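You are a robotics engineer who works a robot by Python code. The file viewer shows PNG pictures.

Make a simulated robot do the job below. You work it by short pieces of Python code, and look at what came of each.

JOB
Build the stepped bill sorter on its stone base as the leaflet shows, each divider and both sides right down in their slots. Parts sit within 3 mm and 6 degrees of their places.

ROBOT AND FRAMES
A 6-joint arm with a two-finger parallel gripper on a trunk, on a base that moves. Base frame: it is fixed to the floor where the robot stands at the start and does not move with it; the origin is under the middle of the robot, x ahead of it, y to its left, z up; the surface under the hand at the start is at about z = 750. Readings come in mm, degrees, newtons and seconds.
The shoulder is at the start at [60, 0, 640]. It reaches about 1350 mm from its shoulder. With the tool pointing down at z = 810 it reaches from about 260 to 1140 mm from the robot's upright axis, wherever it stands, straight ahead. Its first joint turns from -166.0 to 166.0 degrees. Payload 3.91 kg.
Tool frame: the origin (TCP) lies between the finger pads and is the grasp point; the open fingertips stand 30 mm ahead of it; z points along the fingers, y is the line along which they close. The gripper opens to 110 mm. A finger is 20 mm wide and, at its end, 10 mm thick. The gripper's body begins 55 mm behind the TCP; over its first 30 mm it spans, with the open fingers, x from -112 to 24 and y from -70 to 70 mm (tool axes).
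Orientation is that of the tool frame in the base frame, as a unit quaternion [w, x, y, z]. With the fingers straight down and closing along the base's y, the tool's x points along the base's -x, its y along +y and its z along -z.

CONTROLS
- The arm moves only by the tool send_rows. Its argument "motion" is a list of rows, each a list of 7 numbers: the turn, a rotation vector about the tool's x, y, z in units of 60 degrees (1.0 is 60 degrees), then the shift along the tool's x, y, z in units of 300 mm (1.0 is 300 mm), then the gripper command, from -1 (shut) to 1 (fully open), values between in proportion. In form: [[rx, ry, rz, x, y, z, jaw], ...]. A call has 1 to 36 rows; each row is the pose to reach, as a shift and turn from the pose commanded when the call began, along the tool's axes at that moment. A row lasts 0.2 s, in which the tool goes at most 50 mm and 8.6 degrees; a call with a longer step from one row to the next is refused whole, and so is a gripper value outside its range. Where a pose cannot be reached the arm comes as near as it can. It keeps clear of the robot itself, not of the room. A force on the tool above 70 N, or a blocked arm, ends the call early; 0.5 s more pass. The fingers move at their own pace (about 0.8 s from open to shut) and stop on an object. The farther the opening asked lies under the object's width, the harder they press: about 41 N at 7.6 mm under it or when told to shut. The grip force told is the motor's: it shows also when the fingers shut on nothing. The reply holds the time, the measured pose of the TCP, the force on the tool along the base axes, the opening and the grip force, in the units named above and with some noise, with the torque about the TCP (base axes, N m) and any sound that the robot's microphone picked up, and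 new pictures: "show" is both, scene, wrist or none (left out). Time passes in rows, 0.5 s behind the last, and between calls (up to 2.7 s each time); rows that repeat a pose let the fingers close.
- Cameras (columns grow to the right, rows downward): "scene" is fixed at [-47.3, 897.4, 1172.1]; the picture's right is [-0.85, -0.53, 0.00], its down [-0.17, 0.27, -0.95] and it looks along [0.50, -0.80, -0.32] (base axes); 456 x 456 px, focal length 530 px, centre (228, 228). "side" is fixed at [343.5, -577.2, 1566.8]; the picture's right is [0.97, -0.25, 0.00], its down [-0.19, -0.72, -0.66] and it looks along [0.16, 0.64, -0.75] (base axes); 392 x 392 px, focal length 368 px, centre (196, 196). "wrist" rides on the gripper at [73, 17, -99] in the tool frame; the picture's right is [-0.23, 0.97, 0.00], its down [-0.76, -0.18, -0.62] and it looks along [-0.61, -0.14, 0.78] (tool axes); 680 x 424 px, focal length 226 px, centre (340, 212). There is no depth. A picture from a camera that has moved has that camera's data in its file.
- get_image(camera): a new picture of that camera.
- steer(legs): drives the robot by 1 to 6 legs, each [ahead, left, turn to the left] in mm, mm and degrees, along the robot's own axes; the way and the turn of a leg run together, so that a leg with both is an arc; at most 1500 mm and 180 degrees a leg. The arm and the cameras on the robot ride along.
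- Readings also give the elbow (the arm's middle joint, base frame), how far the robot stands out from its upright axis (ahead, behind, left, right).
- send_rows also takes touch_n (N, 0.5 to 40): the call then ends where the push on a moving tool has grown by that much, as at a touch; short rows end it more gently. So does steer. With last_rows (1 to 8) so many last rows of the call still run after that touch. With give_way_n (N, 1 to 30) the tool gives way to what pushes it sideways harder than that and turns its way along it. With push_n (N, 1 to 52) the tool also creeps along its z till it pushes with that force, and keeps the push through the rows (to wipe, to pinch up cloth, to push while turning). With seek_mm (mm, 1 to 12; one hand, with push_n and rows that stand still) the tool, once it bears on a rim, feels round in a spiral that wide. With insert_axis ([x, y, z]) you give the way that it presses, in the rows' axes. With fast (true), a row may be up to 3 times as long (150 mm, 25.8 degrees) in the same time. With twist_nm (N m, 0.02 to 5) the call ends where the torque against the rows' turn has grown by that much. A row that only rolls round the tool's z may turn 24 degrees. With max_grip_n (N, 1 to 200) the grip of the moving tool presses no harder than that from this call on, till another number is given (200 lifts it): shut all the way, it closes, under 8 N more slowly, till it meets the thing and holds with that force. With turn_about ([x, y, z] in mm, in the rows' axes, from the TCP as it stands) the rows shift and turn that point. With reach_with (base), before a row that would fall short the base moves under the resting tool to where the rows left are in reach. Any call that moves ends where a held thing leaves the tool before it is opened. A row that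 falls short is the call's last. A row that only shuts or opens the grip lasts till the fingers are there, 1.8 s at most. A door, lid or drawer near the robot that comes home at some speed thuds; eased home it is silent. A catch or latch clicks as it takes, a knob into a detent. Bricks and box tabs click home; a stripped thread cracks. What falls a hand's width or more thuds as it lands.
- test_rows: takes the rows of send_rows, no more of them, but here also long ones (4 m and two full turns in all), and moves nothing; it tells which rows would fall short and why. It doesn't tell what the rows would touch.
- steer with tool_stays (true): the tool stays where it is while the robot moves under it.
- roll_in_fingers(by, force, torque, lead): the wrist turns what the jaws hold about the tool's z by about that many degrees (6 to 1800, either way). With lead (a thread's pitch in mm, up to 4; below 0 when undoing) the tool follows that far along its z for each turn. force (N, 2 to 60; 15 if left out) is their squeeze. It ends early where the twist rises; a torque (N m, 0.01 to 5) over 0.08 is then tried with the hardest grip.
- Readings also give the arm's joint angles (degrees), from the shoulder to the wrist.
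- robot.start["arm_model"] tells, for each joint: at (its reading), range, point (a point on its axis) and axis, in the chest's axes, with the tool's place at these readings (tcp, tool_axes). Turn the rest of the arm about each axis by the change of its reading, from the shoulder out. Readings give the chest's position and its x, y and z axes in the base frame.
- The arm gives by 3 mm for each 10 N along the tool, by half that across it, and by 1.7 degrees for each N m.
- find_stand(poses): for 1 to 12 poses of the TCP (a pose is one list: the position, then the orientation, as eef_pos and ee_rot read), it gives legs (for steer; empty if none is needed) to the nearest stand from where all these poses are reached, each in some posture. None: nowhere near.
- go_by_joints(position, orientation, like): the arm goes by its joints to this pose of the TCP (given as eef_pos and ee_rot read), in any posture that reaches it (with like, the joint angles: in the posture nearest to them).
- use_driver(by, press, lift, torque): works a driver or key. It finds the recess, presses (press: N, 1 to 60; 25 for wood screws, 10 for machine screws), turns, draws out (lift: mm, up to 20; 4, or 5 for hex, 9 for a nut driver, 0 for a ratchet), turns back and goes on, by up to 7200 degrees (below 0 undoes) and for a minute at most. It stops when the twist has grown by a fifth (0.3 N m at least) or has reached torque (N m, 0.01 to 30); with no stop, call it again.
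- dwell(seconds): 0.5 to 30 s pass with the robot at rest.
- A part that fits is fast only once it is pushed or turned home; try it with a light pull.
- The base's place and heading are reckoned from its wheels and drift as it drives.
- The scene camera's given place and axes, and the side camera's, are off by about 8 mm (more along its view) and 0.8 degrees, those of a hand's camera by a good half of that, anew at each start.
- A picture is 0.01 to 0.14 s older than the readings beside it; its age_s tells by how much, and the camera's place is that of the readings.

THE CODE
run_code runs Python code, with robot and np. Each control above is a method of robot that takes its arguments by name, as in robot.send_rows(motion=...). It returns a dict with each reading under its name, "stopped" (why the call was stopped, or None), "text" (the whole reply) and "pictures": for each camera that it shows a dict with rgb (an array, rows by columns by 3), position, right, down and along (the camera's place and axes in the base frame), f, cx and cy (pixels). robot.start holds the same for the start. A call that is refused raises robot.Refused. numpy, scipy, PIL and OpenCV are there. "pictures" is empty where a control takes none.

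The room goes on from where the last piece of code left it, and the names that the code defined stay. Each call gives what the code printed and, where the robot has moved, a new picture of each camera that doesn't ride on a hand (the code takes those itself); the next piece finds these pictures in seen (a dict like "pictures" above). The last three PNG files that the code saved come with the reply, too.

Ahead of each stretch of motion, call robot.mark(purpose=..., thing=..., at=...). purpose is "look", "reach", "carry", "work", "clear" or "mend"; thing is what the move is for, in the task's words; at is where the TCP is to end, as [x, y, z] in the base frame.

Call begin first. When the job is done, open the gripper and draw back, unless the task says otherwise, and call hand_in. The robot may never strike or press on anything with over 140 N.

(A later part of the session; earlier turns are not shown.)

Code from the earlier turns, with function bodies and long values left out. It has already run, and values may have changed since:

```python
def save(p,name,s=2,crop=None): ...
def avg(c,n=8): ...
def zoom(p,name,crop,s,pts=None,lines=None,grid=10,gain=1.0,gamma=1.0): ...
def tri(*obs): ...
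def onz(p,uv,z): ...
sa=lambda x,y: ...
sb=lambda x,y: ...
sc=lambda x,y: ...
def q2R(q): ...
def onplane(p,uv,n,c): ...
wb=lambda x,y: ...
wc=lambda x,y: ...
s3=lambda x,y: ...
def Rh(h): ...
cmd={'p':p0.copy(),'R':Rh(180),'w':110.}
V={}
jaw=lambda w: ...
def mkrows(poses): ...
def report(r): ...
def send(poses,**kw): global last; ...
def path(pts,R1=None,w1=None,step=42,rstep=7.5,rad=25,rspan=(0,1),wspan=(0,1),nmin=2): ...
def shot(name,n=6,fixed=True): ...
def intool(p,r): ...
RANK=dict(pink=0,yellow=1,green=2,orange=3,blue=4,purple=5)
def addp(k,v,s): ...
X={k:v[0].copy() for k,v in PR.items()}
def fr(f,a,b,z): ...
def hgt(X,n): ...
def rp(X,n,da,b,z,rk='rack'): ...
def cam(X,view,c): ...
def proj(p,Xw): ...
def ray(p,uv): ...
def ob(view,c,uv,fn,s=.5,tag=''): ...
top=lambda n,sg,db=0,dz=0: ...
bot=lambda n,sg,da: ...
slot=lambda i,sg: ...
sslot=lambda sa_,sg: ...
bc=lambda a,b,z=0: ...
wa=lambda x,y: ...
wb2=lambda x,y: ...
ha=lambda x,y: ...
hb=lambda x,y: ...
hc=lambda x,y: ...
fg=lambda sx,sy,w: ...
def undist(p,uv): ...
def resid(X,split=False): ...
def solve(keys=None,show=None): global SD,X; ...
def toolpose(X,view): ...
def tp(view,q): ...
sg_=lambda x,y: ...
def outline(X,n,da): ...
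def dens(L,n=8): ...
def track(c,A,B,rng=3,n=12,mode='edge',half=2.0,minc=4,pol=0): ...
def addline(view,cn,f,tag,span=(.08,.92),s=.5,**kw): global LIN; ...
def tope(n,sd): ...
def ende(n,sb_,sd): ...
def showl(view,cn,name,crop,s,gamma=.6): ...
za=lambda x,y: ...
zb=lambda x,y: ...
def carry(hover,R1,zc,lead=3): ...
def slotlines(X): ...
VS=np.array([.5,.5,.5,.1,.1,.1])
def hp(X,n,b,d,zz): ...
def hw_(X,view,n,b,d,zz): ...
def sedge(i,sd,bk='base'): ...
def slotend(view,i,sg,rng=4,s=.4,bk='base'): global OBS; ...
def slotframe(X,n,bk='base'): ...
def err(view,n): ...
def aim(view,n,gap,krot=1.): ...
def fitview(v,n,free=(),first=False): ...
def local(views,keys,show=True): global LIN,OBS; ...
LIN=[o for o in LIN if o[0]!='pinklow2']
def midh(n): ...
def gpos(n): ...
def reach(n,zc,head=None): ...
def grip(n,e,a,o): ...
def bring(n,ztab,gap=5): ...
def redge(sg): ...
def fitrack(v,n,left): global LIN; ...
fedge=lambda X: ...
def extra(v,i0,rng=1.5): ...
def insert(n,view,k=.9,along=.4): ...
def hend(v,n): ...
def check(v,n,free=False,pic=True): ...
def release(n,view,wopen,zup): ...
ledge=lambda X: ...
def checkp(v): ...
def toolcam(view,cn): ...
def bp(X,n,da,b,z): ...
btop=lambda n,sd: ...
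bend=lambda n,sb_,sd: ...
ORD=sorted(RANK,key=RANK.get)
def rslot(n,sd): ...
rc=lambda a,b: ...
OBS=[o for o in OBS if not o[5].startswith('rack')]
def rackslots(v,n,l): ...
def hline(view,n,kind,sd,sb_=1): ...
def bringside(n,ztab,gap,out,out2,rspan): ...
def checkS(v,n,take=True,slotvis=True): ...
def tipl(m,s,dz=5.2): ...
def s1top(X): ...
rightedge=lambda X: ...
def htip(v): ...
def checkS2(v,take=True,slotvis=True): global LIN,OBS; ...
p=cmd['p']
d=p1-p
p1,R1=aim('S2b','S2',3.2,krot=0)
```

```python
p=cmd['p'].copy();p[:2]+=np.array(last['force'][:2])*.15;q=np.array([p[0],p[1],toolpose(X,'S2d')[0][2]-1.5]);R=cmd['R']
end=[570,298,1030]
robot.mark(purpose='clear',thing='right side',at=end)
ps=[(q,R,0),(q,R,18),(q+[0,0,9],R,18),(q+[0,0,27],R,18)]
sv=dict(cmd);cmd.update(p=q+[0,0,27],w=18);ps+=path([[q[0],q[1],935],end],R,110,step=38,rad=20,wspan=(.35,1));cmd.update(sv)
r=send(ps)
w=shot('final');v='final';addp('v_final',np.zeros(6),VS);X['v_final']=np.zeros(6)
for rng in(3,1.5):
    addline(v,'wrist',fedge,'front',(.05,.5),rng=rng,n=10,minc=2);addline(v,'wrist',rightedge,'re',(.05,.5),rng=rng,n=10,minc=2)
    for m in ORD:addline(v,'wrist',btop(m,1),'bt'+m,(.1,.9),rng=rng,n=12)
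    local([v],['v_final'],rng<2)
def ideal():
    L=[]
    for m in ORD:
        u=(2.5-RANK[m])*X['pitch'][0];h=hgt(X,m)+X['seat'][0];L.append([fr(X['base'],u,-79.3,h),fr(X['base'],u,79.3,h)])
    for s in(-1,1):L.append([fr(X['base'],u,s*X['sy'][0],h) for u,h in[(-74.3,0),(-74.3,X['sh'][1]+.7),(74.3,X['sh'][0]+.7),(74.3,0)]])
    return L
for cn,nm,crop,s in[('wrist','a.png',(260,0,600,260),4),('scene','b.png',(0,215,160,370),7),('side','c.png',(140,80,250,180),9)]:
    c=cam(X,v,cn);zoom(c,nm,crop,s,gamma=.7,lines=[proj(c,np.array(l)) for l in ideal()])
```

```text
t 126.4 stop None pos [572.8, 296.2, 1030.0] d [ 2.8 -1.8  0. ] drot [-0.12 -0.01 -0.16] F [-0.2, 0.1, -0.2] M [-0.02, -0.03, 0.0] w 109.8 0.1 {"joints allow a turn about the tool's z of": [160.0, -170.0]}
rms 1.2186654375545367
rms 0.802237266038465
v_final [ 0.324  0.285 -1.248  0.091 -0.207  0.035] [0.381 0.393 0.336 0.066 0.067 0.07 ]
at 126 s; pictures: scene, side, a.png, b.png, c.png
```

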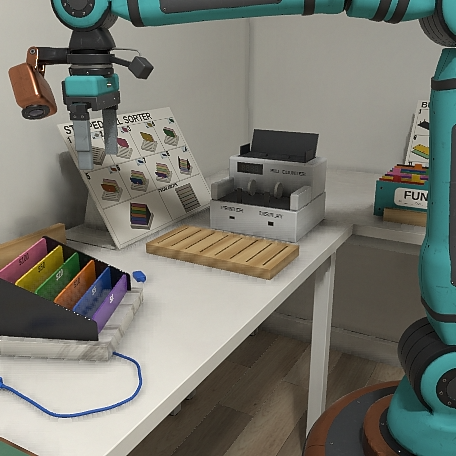

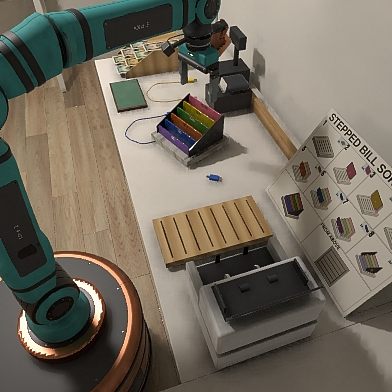

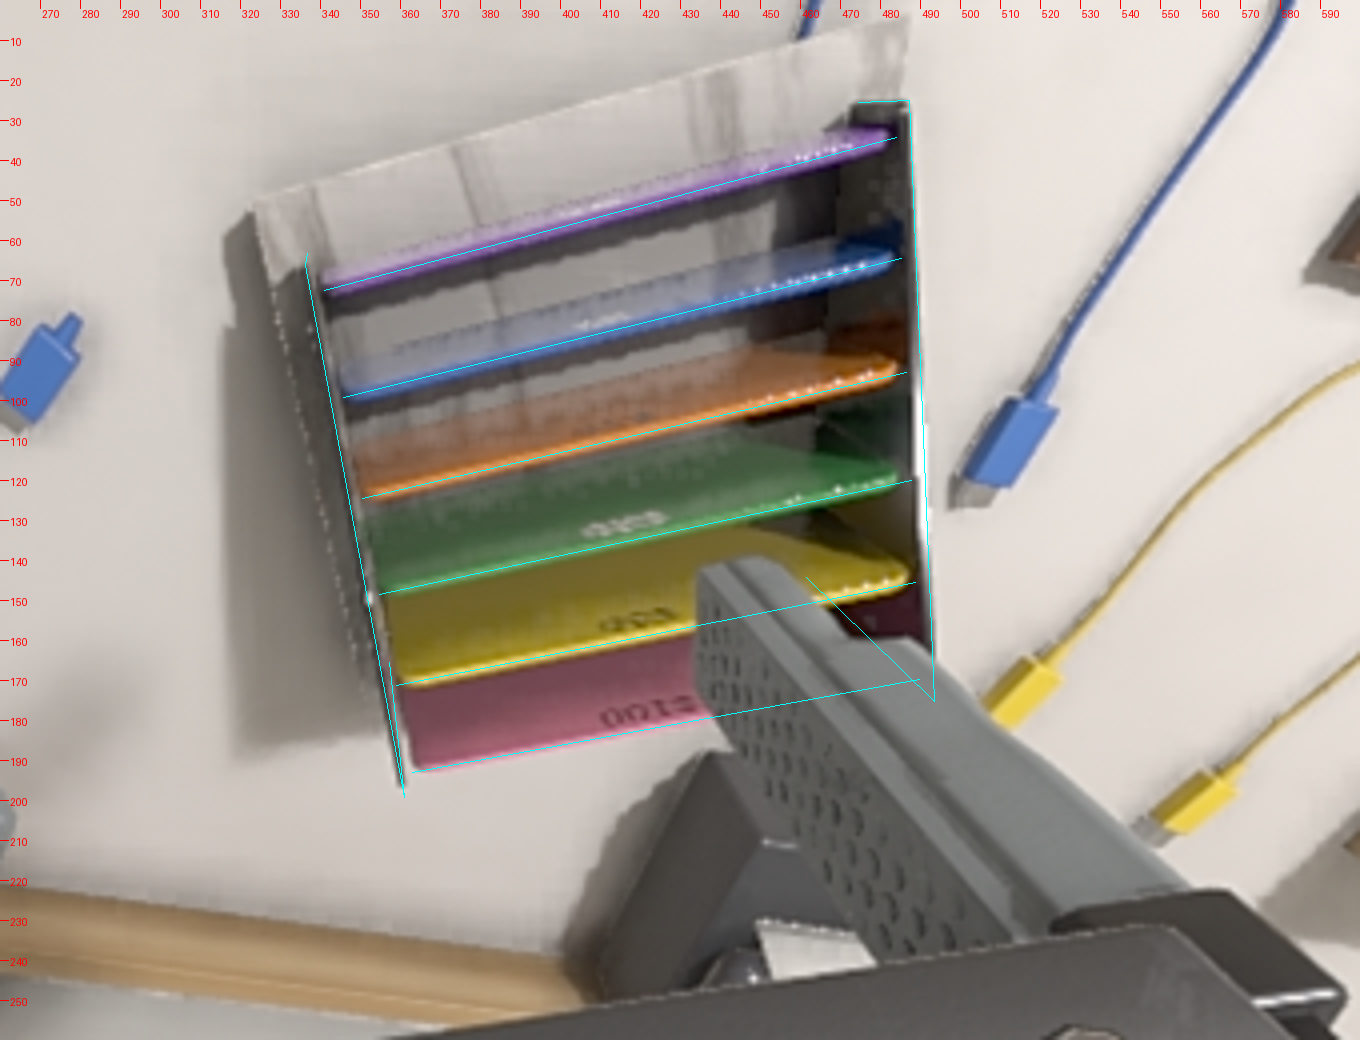

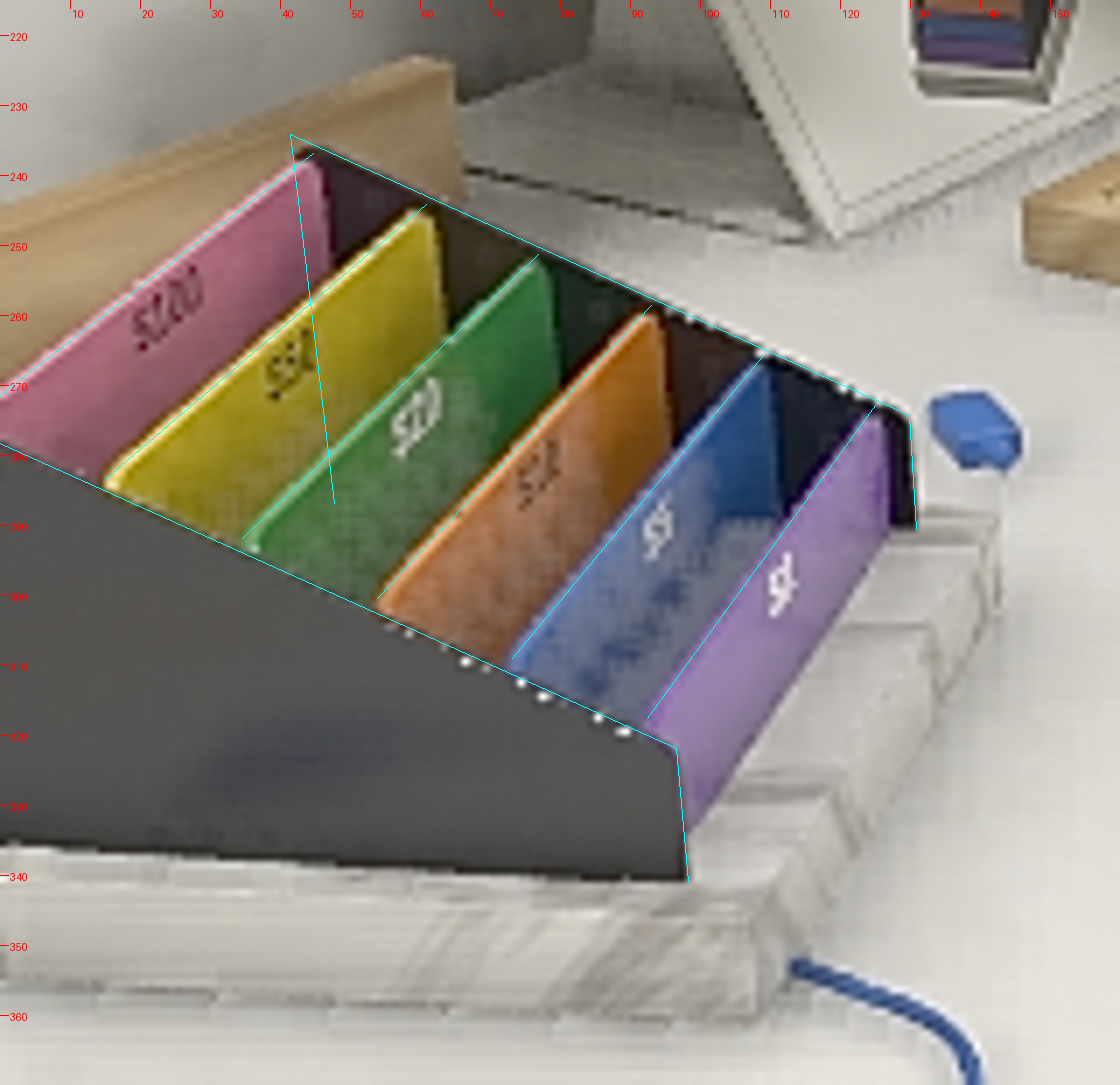

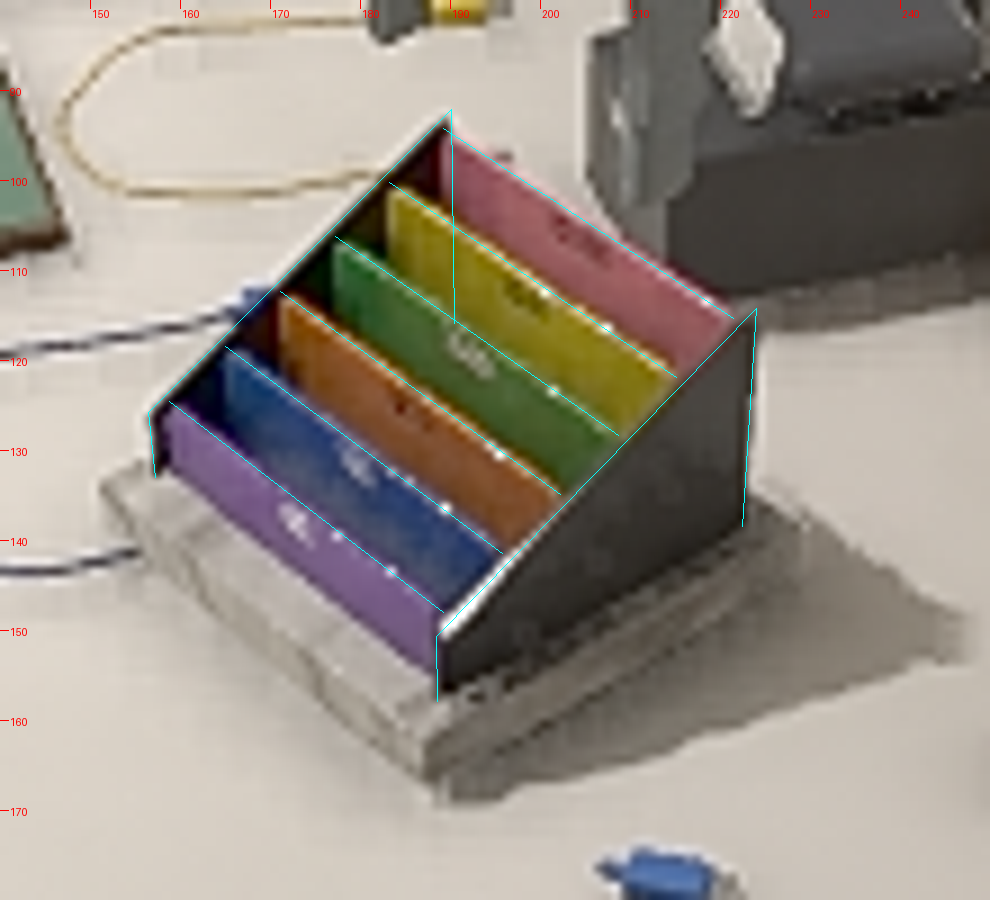

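Request:
hand_in()

```text
Handed in.
```

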